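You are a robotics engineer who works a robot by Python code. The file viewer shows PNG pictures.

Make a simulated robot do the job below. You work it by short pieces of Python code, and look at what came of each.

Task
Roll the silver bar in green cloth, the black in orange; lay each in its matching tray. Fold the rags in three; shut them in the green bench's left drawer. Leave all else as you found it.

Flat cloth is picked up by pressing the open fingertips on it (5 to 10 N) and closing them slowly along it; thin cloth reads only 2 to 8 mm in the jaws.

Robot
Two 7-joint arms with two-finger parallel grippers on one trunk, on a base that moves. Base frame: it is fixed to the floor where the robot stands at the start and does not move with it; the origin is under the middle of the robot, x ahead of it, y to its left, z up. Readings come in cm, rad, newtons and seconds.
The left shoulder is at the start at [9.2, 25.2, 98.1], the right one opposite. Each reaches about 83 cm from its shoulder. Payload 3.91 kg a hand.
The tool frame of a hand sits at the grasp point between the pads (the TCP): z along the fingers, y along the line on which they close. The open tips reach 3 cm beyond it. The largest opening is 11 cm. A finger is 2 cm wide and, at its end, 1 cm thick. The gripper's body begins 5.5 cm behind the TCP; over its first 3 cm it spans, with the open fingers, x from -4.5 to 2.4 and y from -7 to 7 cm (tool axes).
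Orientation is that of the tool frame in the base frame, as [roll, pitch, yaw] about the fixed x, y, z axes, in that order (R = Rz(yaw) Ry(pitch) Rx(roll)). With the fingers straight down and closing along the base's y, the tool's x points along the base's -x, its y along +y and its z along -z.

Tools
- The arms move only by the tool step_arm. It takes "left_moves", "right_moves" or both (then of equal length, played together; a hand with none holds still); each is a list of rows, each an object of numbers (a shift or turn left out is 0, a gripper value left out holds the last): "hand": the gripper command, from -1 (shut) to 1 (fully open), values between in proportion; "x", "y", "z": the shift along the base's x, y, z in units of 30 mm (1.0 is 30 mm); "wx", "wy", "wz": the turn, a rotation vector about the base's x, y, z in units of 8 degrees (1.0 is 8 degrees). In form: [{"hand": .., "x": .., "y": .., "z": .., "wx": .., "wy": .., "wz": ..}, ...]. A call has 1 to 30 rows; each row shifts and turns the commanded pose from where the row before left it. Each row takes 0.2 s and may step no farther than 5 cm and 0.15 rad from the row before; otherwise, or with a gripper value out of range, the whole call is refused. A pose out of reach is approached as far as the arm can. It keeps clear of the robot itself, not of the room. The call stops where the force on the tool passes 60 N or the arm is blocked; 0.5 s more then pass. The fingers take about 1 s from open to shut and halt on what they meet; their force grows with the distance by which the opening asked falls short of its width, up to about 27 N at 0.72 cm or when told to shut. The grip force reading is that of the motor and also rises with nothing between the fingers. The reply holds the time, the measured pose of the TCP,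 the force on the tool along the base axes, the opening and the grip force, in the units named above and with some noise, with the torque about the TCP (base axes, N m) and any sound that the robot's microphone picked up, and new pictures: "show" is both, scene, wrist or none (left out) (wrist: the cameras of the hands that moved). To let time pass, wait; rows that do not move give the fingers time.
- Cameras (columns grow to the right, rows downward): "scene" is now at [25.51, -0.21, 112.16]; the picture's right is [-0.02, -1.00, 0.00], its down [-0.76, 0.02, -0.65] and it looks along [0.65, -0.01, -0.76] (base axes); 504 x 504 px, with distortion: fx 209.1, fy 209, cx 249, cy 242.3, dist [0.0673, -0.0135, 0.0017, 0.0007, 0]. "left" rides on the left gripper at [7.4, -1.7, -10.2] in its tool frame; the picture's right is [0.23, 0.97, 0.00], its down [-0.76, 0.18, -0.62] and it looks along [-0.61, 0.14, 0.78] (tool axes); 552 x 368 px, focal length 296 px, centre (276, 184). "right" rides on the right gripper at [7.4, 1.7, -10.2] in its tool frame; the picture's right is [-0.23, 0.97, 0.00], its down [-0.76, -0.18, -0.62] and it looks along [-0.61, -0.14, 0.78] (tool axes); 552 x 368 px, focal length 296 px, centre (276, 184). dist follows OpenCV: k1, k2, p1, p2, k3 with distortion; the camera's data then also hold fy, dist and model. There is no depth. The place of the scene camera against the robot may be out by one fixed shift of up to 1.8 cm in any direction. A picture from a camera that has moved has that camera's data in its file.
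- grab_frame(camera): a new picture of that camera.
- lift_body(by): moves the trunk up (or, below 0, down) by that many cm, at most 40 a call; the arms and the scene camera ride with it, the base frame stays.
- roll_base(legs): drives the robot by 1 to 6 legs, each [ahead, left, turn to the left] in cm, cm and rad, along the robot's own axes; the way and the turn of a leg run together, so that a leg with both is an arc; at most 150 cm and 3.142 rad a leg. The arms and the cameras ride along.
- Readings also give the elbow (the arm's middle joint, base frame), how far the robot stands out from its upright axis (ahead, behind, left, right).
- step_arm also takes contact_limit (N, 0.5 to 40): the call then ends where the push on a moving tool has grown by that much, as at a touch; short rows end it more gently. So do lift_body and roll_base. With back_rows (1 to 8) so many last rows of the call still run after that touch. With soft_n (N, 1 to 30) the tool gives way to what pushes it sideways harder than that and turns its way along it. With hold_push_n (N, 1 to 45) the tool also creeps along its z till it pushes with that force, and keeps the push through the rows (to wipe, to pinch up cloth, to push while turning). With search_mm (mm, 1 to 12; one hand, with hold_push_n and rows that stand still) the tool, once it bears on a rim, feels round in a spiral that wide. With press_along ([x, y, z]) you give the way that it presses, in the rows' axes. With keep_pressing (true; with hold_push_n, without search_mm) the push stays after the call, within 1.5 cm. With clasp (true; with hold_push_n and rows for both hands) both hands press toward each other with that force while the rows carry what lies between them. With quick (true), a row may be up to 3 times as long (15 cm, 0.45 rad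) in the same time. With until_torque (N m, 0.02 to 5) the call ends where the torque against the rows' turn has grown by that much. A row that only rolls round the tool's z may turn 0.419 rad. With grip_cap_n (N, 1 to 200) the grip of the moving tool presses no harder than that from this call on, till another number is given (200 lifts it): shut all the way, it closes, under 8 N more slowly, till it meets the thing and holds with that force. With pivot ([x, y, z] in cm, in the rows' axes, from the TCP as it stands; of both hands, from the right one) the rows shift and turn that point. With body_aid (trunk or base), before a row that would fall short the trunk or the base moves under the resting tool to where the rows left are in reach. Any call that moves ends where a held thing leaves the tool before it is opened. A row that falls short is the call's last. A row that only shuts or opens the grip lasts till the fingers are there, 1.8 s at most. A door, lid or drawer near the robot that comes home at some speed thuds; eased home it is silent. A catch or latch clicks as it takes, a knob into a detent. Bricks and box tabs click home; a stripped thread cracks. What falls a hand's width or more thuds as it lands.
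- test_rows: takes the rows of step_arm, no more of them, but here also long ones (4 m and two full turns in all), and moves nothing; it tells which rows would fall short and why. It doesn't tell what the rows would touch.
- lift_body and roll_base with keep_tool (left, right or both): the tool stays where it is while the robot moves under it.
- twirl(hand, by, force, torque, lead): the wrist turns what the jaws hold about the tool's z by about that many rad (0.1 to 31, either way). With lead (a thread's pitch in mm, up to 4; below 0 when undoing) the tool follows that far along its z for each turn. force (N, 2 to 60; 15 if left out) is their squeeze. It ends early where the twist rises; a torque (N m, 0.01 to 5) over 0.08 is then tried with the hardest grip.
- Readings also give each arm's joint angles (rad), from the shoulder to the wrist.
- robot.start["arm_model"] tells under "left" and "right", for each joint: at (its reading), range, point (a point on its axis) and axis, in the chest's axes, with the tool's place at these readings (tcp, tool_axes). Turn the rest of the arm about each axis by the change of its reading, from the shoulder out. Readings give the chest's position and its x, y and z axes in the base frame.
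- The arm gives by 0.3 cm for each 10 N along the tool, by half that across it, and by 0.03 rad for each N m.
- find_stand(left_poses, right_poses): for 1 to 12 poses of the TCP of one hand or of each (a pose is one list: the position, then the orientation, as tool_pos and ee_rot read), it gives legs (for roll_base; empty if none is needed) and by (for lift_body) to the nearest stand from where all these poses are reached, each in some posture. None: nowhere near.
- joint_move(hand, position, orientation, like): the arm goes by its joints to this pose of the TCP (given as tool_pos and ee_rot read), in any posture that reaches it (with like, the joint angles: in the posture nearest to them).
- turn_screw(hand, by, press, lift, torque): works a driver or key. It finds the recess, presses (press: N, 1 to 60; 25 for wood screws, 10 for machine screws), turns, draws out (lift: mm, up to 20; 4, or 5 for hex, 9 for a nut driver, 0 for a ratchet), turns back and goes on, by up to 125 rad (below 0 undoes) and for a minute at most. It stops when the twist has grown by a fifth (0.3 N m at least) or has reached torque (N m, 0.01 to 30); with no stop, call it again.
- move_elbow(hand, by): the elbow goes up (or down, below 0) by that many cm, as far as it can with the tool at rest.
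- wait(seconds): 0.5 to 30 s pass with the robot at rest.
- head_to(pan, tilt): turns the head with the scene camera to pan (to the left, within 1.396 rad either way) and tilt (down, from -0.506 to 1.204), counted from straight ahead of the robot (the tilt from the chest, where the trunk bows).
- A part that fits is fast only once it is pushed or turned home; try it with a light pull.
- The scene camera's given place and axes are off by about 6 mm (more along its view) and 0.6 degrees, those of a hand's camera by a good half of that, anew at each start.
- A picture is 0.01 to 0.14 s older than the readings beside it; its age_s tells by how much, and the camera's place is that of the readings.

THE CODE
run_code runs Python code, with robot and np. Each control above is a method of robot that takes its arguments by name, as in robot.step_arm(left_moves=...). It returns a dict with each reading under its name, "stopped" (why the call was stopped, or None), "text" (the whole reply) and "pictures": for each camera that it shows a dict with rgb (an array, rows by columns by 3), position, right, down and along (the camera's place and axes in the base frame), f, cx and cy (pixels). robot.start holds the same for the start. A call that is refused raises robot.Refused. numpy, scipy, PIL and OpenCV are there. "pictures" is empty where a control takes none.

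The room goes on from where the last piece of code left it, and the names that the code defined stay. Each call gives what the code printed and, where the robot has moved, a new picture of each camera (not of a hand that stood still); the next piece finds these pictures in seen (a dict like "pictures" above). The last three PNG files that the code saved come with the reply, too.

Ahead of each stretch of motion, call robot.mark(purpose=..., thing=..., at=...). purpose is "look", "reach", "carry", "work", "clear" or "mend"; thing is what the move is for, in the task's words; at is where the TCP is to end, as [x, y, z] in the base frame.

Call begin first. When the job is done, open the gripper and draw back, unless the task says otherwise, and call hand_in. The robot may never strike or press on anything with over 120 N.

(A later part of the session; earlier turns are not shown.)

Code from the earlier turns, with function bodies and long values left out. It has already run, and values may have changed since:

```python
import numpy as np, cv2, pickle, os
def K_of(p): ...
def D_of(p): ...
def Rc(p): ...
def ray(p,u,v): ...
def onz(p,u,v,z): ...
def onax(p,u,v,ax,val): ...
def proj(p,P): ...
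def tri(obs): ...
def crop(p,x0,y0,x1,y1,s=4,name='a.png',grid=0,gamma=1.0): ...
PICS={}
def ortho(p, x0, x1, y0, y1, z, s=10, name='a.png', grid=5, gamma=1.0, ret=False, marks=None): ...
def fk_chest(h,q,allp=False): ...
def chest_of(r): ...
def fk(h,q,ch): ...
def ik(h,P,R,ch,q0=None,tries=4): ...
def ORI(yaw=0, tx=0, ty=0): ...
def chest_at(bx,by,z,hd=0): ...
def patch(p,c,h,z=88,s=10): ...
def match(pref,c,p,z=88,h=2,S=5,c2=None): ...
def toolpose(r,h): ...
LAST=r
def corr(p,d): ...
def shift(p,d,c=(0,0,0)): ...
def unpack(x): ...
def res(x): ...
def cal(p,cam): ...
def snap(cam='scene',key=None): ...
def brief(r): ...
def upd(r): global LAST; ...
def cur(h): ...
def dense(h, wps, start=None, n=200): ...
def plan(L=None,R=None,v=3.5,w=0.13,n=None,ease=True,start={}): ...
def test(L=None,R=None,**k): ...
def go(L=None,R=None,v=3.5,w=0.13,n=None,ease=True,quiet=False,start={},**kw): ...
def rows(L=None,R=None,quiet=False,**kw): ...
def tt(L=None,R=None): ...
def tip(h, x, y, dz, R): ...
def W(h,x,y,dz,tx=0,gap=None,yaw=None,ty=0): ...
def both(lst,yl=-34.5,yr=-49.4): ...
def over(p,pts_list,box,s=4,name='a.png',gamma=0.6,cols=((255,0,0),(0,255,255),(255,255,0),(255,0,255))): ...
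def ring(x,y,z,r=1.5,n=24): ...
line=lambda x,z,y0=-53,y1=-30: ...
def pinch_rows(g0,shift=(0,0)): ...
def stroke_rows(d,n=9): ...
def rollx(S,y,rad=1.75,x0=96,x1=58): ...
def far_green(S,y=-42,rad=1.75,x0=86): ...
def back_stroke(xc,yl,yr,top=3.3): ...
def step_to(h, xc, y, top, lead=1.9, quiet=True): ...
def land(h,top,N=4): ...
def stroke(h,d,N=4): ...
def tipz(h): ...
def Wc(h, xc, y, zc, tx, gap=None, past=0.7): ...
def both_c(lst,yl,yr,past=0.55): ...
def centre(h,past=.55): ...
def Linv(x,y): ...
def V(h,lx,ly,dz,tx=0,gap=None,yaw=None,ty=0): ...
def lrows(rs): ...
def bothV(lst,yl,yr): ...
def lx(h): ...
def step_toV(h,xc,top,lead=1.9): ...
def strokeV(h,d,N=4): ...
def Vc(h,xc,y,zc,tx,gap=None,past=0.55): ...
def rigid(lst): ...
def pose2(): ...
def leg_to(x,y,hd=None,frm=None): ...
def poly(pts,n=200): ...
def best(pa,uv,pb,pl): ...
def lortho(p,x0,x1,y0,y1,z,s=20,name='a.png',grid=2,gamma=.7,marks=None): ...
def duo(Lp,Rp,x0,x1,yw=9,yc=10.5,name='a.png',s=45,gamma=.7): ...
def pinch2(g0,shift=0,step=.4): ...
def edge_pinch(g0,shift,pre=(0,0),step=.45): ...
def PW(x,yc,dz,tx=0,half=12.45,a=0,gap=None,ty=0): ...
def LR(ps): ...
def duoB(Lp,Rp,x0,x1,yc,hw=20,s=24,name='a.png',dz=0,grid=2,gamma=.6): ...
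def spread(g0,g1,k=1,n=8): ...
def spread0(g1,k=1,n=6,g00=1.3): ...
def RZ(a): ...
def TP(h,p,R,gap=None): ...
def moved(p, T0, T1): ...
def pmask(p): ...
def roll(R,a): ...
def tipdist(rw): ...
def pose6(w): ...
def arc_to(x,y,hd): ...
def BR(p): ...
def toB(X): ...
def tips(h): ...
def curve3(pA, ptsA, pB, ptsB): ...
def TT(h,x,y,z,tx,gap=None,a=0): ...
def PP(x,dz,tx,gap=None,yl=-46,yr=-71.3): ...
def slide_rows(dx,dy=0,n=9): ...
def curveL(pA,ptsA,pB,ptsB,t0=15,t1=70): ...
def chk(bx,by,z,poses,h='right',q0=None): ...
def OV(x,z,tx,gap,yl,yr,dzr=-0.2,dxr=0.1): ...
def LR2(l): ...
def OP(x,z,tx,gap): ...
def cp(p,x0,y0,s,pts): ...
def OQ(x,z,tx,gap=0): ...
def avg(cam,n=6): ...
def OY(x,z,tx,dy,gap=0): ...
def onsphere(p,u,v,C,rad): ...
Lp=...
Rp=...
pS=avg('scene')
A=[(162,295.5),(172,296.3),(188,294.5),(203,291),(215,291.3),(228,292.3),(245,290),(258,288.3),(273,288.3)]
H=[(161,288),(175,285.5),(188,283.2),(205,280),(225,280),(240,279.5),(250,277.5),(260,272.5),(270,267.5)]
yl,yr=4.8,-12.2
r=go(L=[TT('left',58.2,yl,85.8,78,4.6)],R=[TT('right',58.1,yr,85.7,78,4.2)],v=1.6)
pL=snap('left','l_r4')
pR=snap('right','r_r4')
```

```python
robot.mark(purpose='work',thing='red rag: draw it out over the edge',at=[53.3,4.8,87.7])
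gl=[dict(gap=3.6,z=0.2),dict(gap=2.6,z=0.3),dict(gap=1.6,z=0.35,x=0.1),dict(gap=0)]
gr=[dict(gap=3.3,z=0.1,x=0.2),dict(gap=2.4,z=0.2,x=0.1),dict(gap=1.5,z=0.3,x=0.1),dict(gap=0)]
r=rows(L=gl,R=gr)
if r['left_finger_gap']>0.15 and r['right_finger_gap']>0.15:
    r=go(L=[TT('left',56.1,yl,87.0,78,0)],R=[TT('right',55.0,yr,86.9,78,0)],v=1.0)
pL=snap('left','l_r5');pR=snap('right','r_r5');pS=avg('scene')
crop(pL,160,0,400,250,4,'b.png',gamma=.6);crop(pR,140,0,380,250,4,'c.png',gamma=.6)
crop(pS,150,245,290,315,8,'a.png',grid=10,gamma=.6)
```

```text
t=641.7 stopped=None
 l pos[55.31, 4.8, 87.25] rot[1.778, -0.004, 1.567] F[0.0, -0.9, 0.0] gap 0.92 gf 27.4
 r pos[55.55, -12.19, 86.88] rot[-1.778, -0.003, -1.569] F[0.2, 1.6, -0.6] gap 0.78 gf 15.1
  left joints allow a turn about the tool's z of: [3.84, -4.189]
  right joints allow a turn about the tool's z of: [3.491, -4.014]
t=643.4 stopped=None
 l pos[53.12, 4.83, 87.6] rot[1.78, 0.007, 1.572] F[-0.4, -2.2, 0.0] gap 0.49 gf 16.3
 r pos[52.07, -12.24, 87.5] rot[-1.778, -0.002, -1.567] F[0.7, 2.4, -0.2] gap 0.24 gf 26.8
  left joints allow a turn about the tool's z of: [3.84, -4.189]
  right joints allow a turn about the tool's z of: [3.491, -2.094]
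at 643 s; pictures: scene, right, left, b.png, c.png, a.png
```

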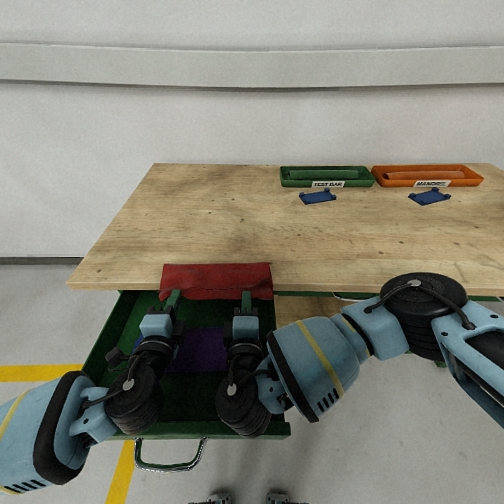

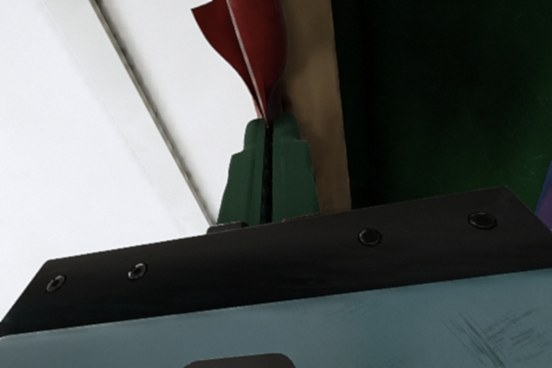

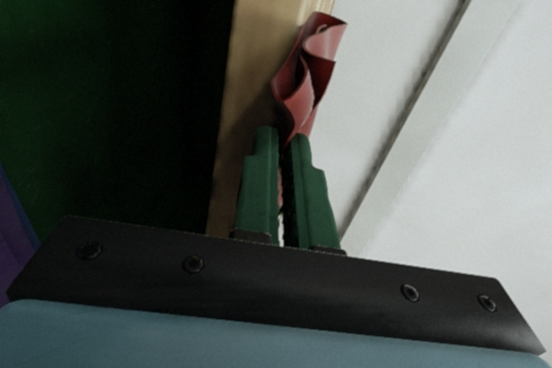

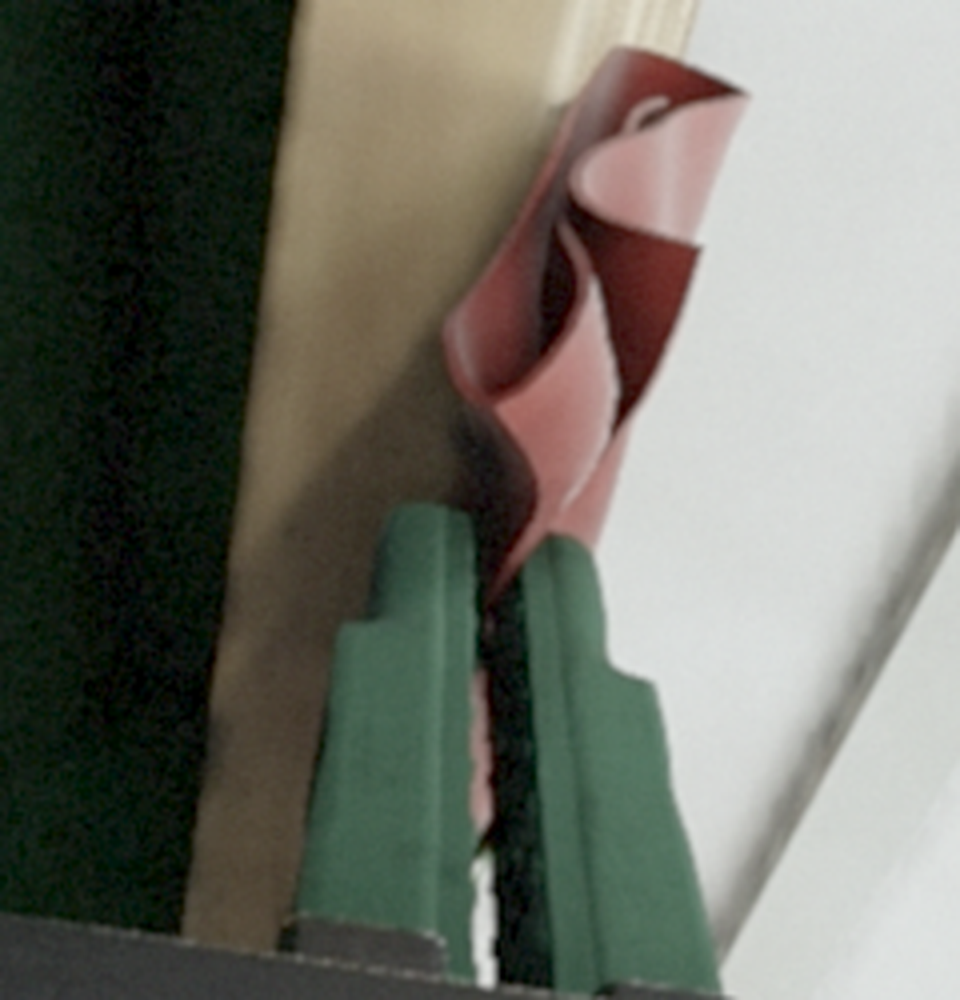

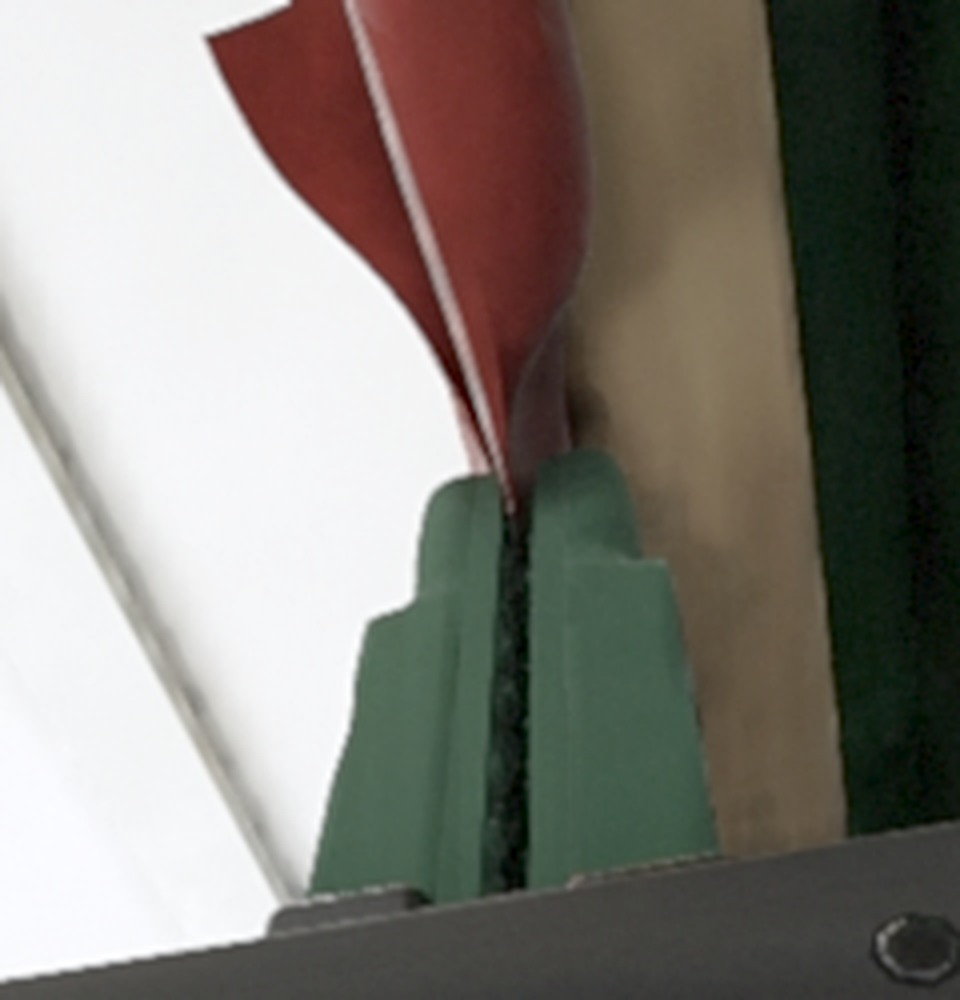

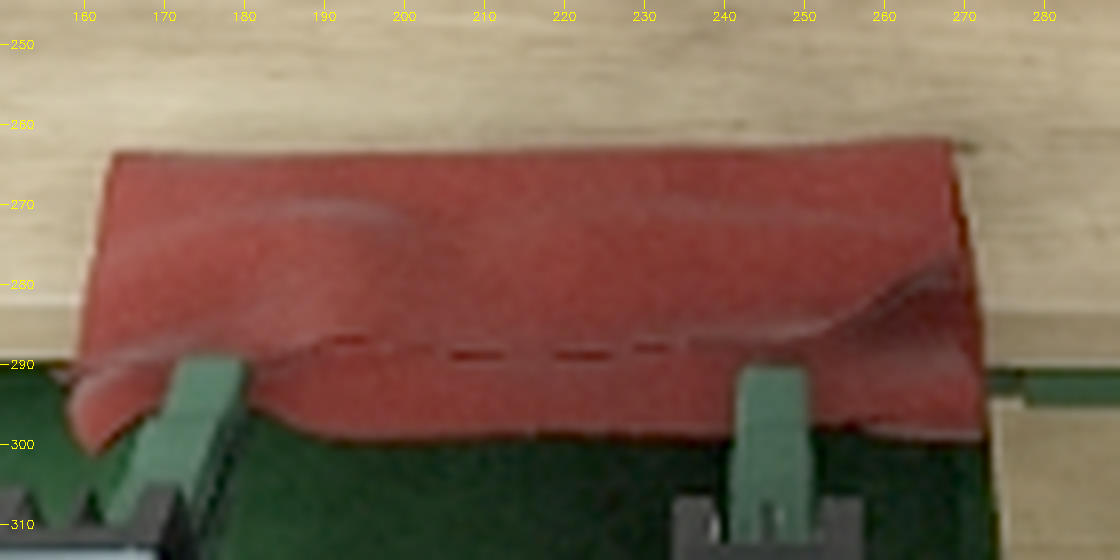

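```python
robot.mark(purpose='reach',thing='red rag: grip all three layers',at=[55.3,4.8,87.5])
r=go(L=[TT('left',56.0,4.7,87.5,78,3.4)],n=4)
pL=snap('left','l_r6');pS=avg('scene')
crop(pL,160,0,400,250,4,'b.png',gamma=.6)
crop(pS,150,245,290,315,8,'a.png',grid=10,gamma=.6)
```

```text
t=644.5 stopped=None
 l pos[53.12, 4.69, 88.14] rot[1.78, -0.002, 1.574] F[0.6, 0.2, -0.2] gap 3.38 gf 0.1
 r pos[52.06, -12.23, 87.5] rot[-1.78, -0.002, -1.574] F[0.2, 0.6, -0.3] gap 0.24 gf 27.0
  left joints allow a turn about the tool's z of: [3.84, -4.189]
at 645 s; pictures: scene, left, b.png, a.png
```

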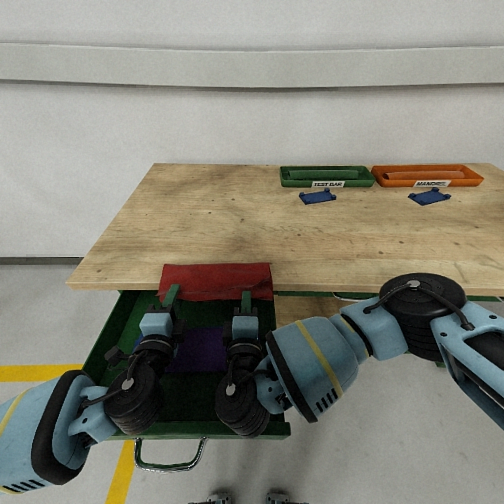

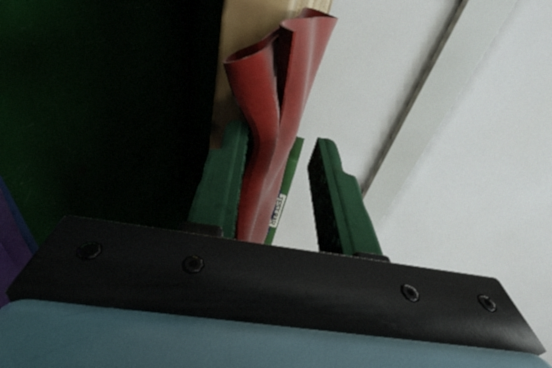

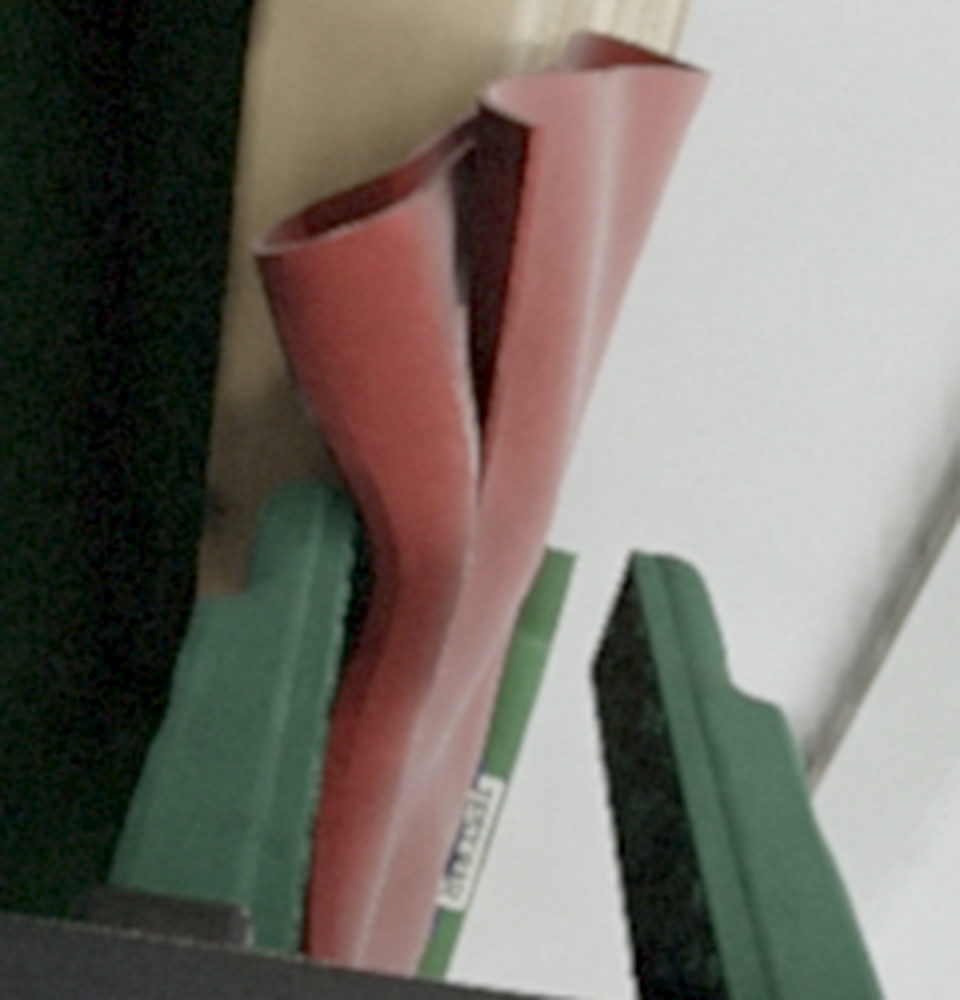

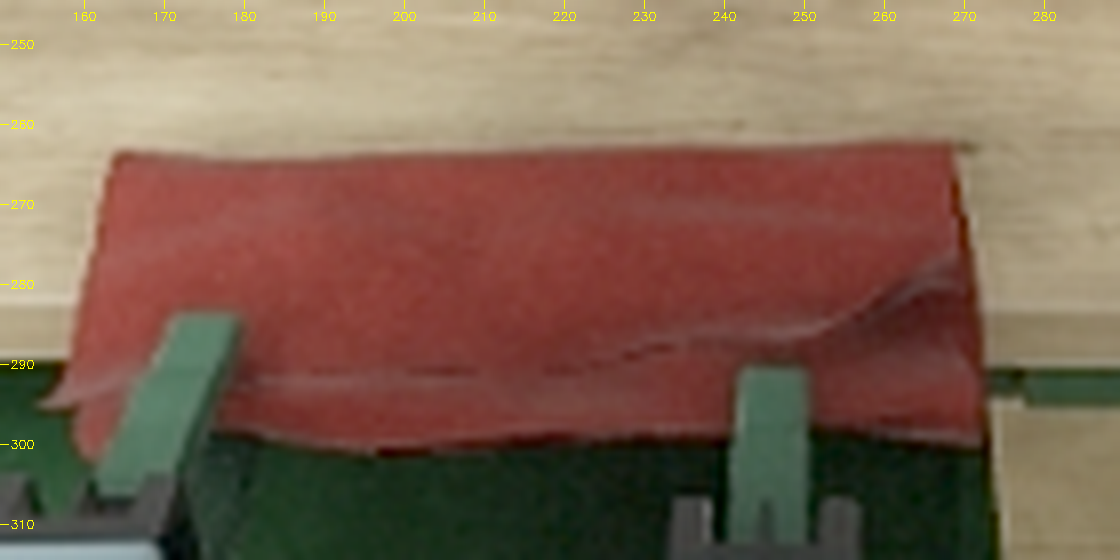

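```python
r=go(L=[TT('left',56.5,4.7,88.1,79,3.4),TT('left',58.6,4.7,88.0,80,3.4)],v=0.8,contact_limit=3)
pL=snap('left','l_r7');pS=avg('scene')
crop(pL,160,0,400,250,4,'b.png',gamma=.6)
crop(pS,150,245,290,315,8,'a.png',grid=10,gamma=.6)
```

```text
t=646.1 stopped=None
 l pos[55.59, 4.76, 88.54] rot[1.749, 0.0, 1.567] F[-0.2, 0.1, -0.5] gap 3.38 gf 0.0
 r pos[52.06, -12.22, 87.5] rot[-1.78, -0.002, -1.574] F[0.3, 0.6, -0.2] gap 0.24 gf 26.7
  left joints allow a turn about the tool's z of: [3.84, -4.189]
at 646 s; pictures: scene, left, b.png, a.png
```

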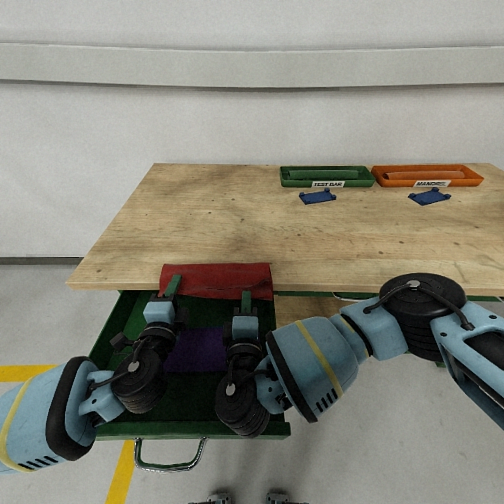

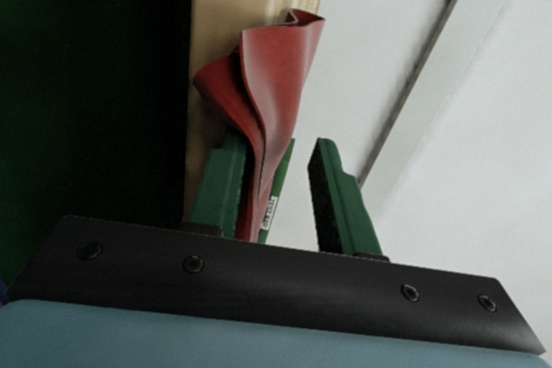

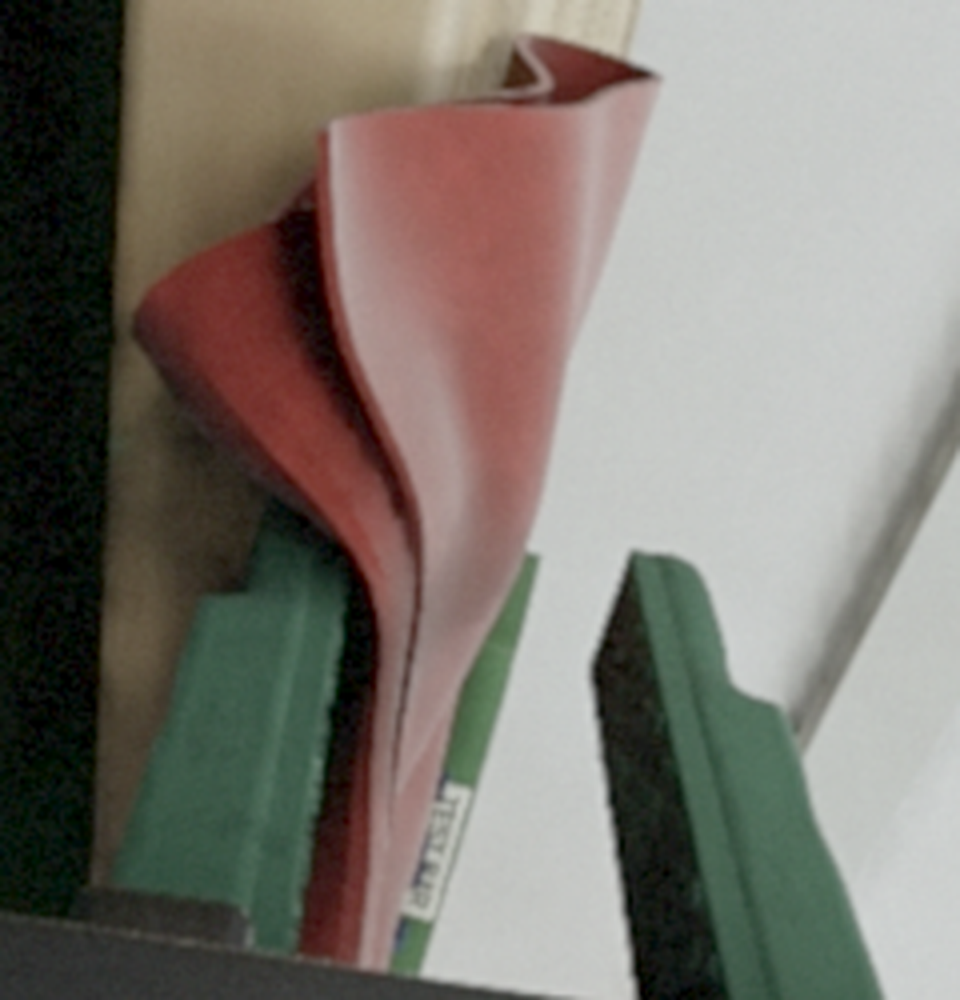

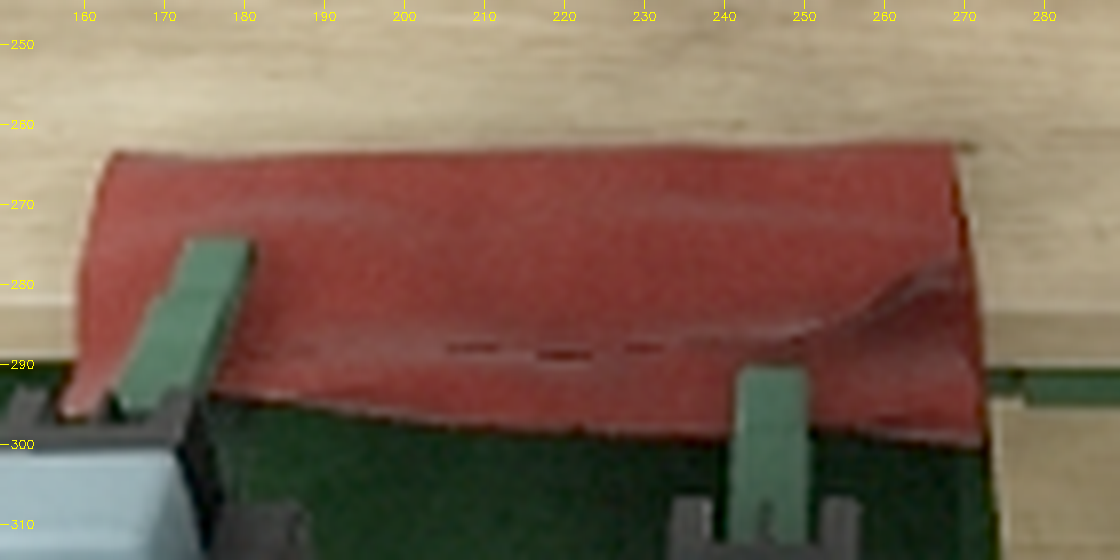

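```python
r=rows(L=[dict(gap=2.5,z=-0.45,x=-0.1),dict(gap=1.6,z=-0.45,x=-0.1),dict(gap=0)])
if r['left_finger_gap']>0.3:
    robot.mark(purpose='reach',thing='red rag: grip all three layers',at=[55.5,-12.2,88])
    r=go(R=[TT('right',55.4,yr,88.0,79,3.4)],n=4)
pL=snap('left','l_r8');pR=snap('right','r_r8');pS=avg('scene')
crop(pL,160,0,400,250,4,'b.png',gamma=.6);crop(pR,140,0,380,250,4,'c.png',gamma=.6)
crop(pS,150,245,290,315,8,'a.png',grid=10,gamma=.6)
```

```text
t=647.6 stopped=None
 l pos[55.43, 4.73, 87.64] rot[1.749, 0.0, 1.569] F[0.2, 0.1, 0.1] gap 0.38 gf 26.7
 r pos[52.06, -12.23, 87.5] rot[-1.78, -0.002, -1.574] F[0.3, 0.6, -0.3] gap 0.24 gf 27.3
  left joints allow a turn about the tool's z of: [3.84, -4.189]
t=648.9 stopped=None
 l pos[55.42, 4.72, 87.64] rot[1.749, 0.0, 1.569] F[0.2, 0.3, -0.1] gap 0.38 gf 27.2
 r pos[52.49, -12.23, 88.63] rot[-1.764, -0.002, -1.565] F[0.6, 0.5, -0.3] gap 3.43 gf 0.1
  right joints allow a turn about the tool's z of: [3.491, -2.094]
at 649 s; pictures: scene, right, left, b.png, c.png, a.png
```

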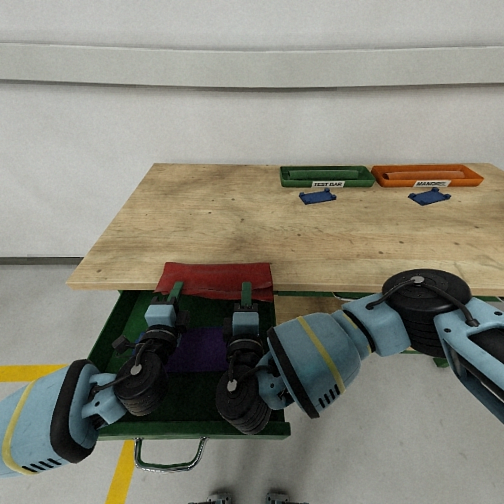

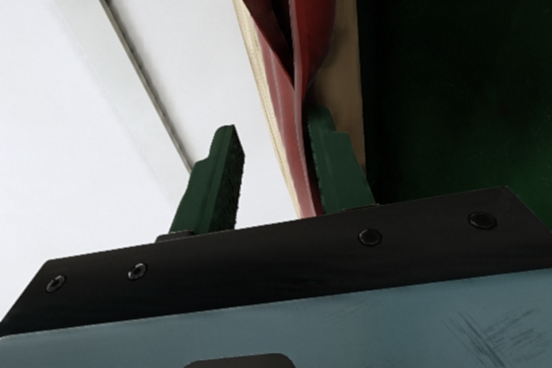

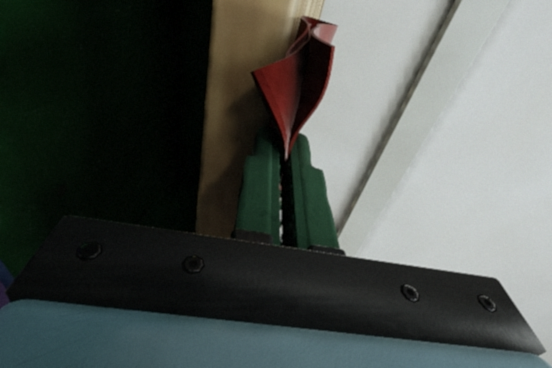

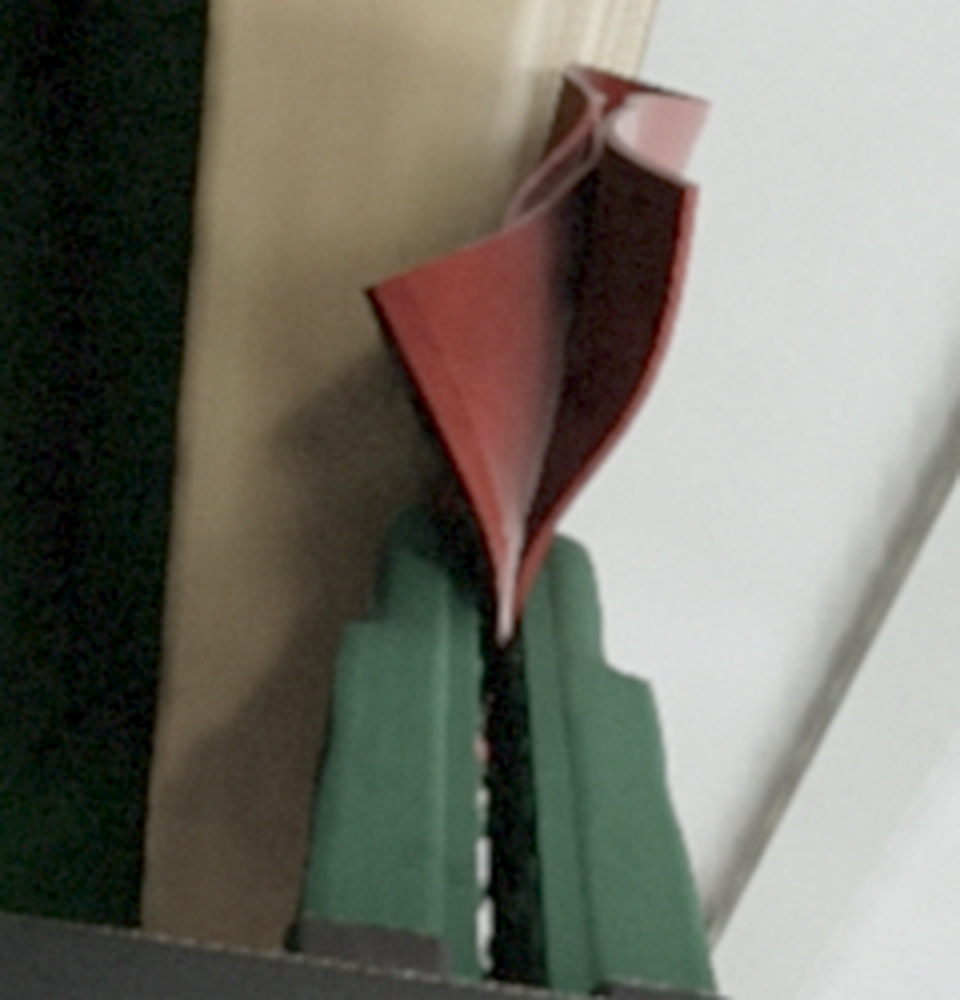

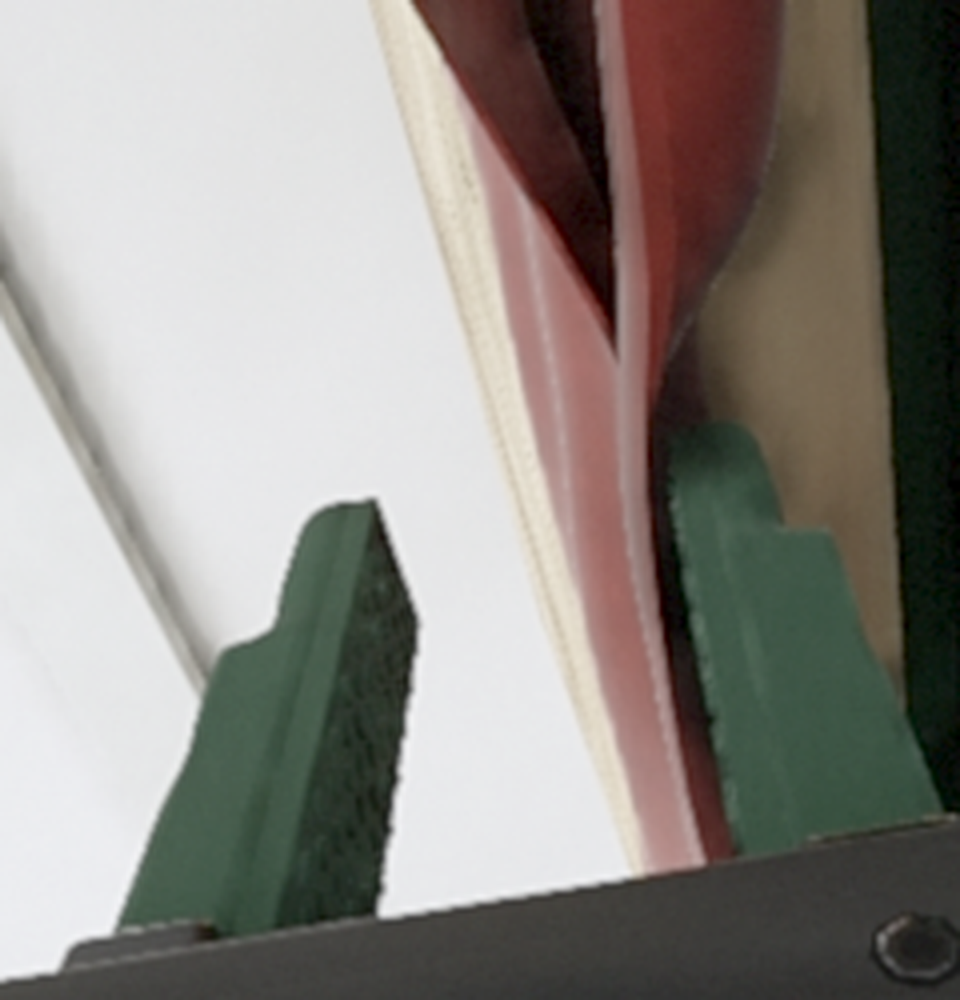

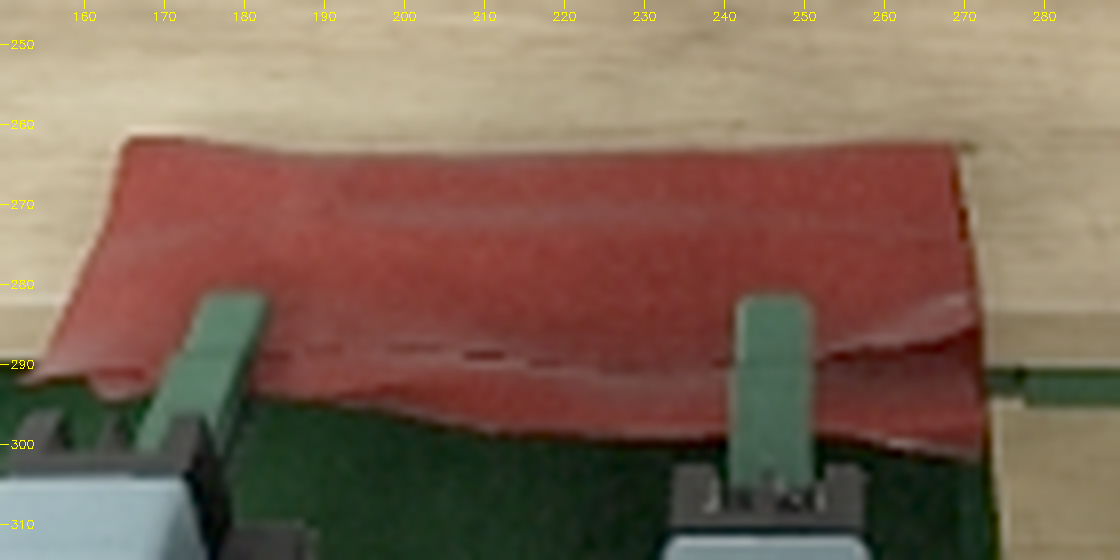

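```python
r=go(R=[TT('right',58.5,yr-0.2,87.8,80,3.4)],v=0.8,contact_limit=3)
pR=snap('right','r_r9');pS=avg('scene')
crop(pR,140,0,380,250,4,'c.png',gamma=.6)
crop(pS,150,245,290,315,8,'a.png',grid=10,gamma=.6)
```

```text
t=650.8 stopped=None
 l pos[55.41, 4.7, 87.64] rot[1.749, 0.0, 1.569] F[0.3, -0.7, 0.0] gap 0.38 gf 26.4
 r pos[55.45, -12.37, 88.3] rot[-1.747, 0.0, -1.574] F[-0.9, 1.1, -0.1] gap 3.43 gf 0.0
  right joints allow a turn about the tool's z of: [3.491, -4.014]
at 651 s; pictures: scene, right, c.png, a.png
```

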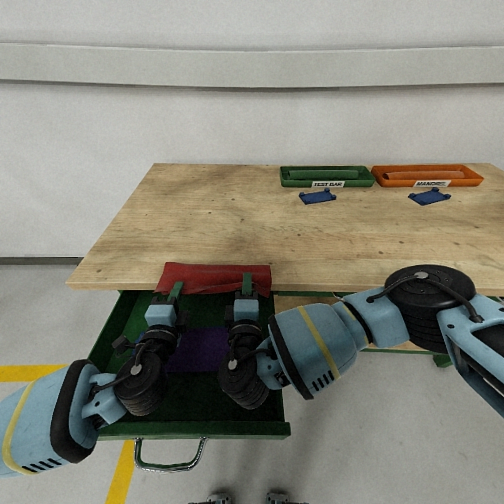

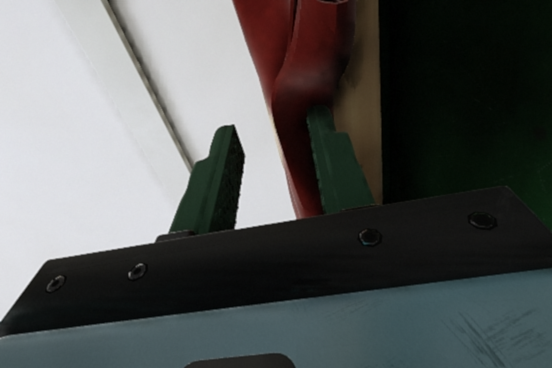

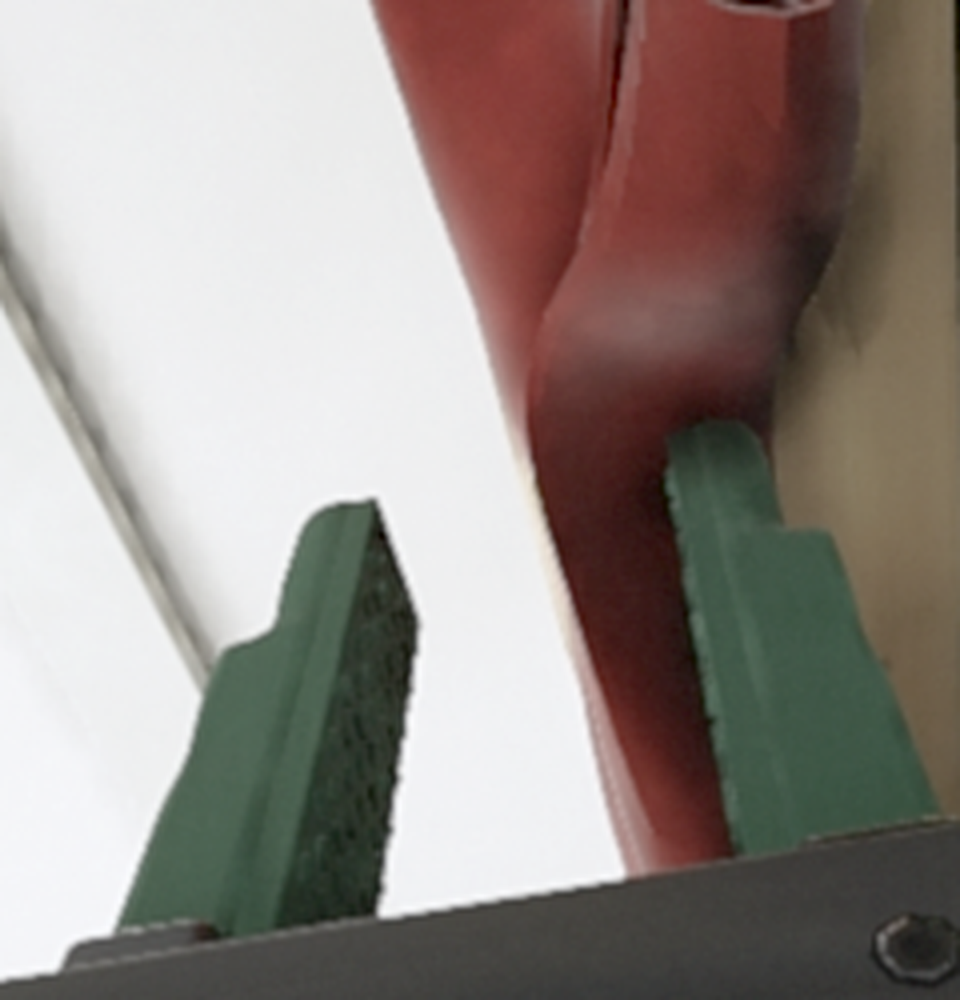

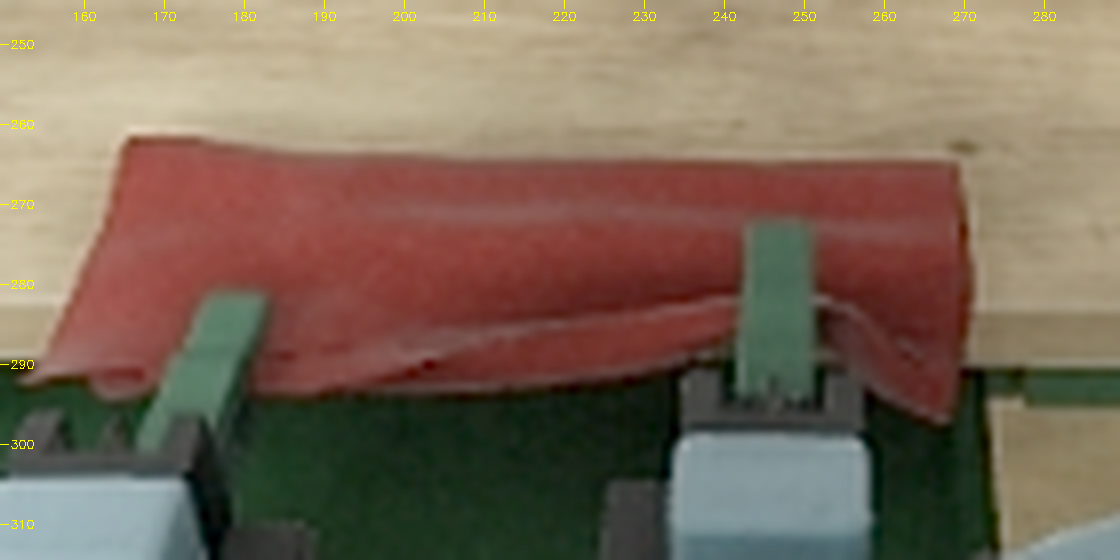

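```python
robot.mark(purpose='mend',thing='red rag: get the lower finger under it beside the left hand',at=[52.5,-5.6,87.6])
Rp=[TT('right',56.6,-11.6,87.8,80,3.4),TT('right',55.5,-8.8,87.6,80,3.6),TT('right',55.4,-5.7,87.2,80,4.2)]
if 'every row' in tt(R=Rp+[TT('right',55.4,-5.7,86,80,5),TT('right',58.4,-5.7,86,80,5)]):
    r=go(R=Rp,v=1.2,contact_limit=4)
pR=snap('right','r_r10');pS=avg('scene');pL=snap('left','l_r10')
crop(pR,140,0,420,250,4,'c.png',gamma=.6);crop(pL,160,0,400,250,4,'b.png',gamma=.6)
crop(pS,150,245,290,315,8,'a.png',grid=10,gamma=.6)
```

```text
3 rows: every row is in reach
t=654.5 stopped=None
 l pos[55.42, 4.72, 87.64] rot[1.749, 0.0, 1.569] F[0.1, 0.0, -0.2] gap 0.38 gf 27.6
 r pos[52.5, -5.75, 87.74] rot[-1.742, 0.007, -1.567] F[0.3, 0.4, -0.4] gap 4.05 gf 0.1
  right joints allow a turn about the tool's z of: [2.269, -1.571]
at 655 s; pictures: scene, right, c.png, b.png, a.png
```

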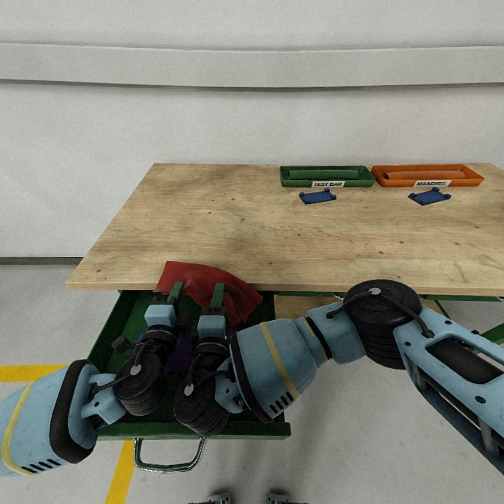

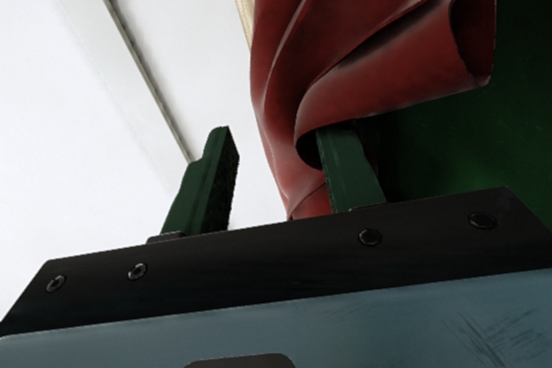

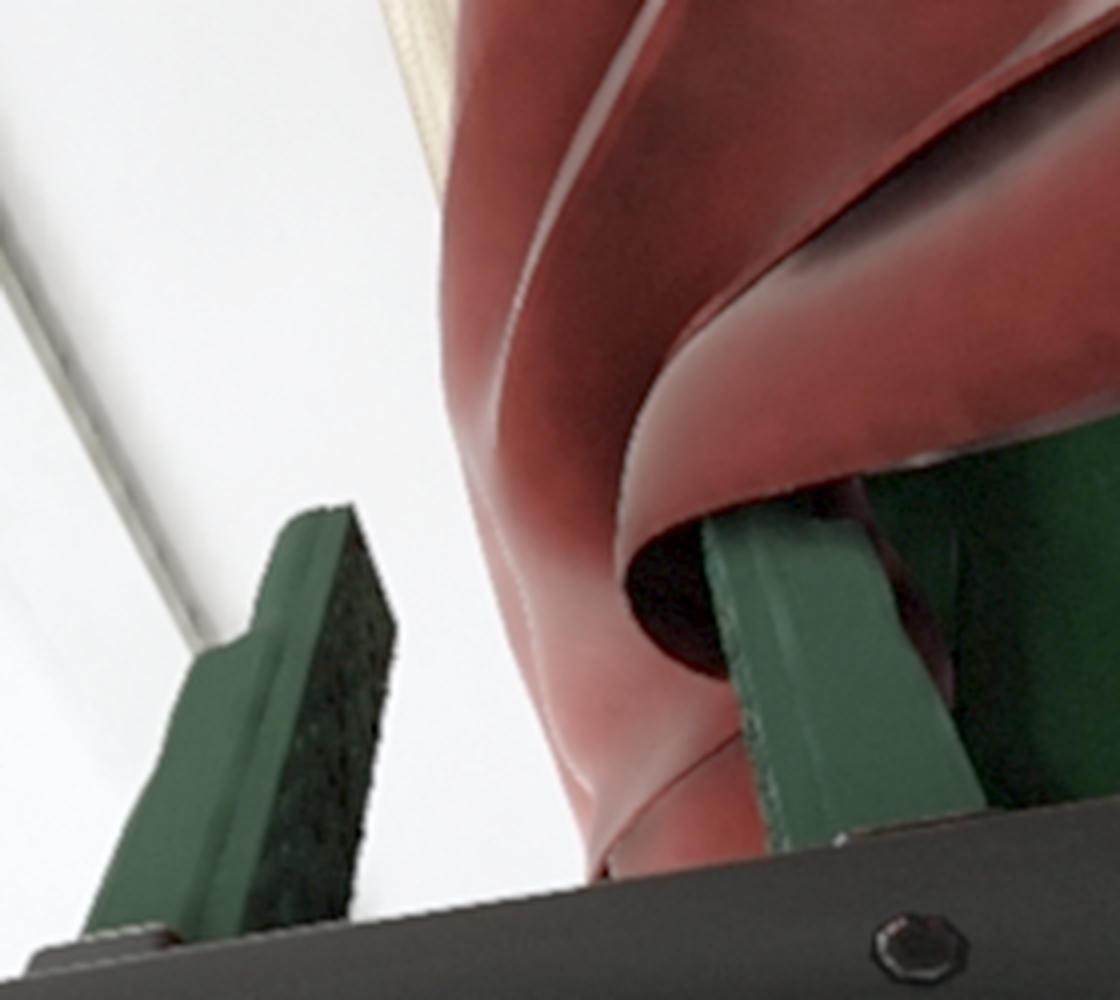

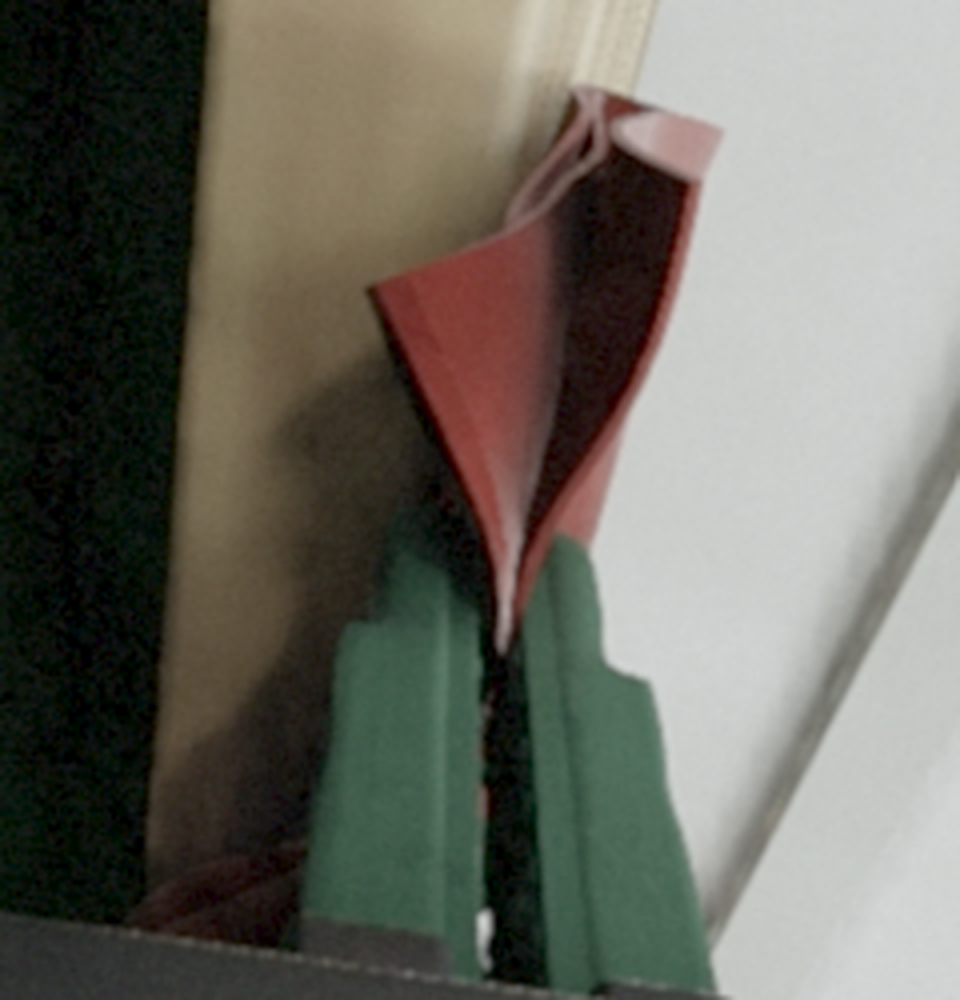

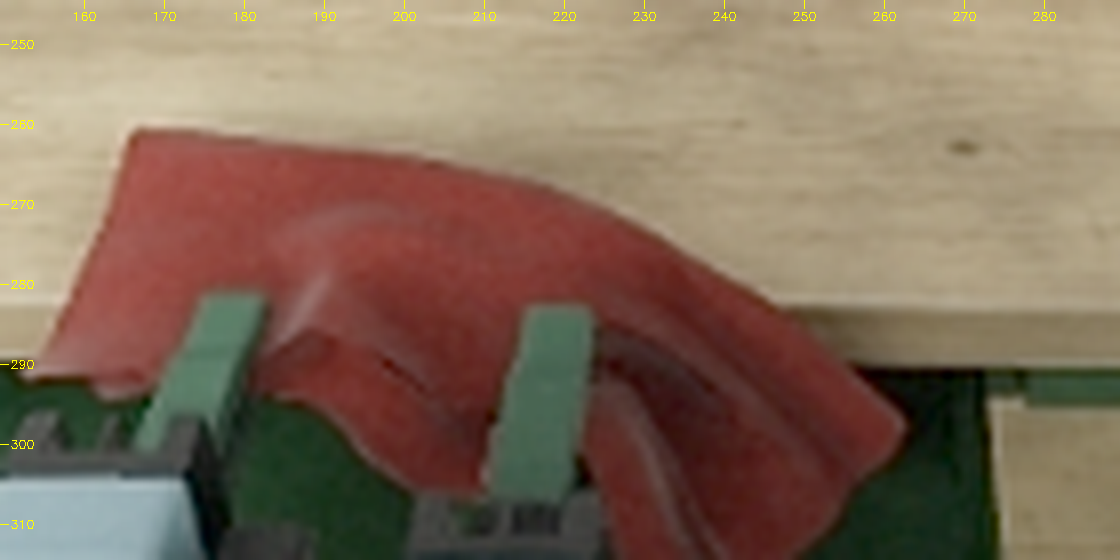

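```python
qR=avg('right');qS=avg('scene',10);PICS['r_r10']=qR;PICS['s_r10']=qS
crop(qR,220,0,520,240,4,'c.png',gamma=.5,grid=20)
crop(qS,150,255,280,345,9,'a.png',grid=10,gamma=.55)
P0,R0=cur('right');g=LAST['right_finger_gap']/2
sg=1 if (R0[:,1][2]<0) else -1
for s in (0,1,2,3,4): print(s,[proj(qR,P0+R0@np.array([xx,sg*g,3-s]))[0].round(0) for xx in(1,0,-1)],proj(qS,P0+R0@np.array([0,sg*g,3-s]))[0].round(0))
```

```text
0 [array([314., 105.]), array([317., 124.]), array([320., 141.])] [220. 297.]
1 [array([316., 114.]), array([320., 134.]), array([322., 151.])] [220. 301.]
2 [array([319., 125.]), array([322., 145.]), array([325., 163.])] [219. 304.]
3 [array([322., 137.]), array([325., 157.]), array([328., 176.])] [219. 307.]
4 [array([325., 150.]), array([329., 172.]), array([332., 191.])] [218. 311.]
at 655 s; pictures: c.png, a.png
```

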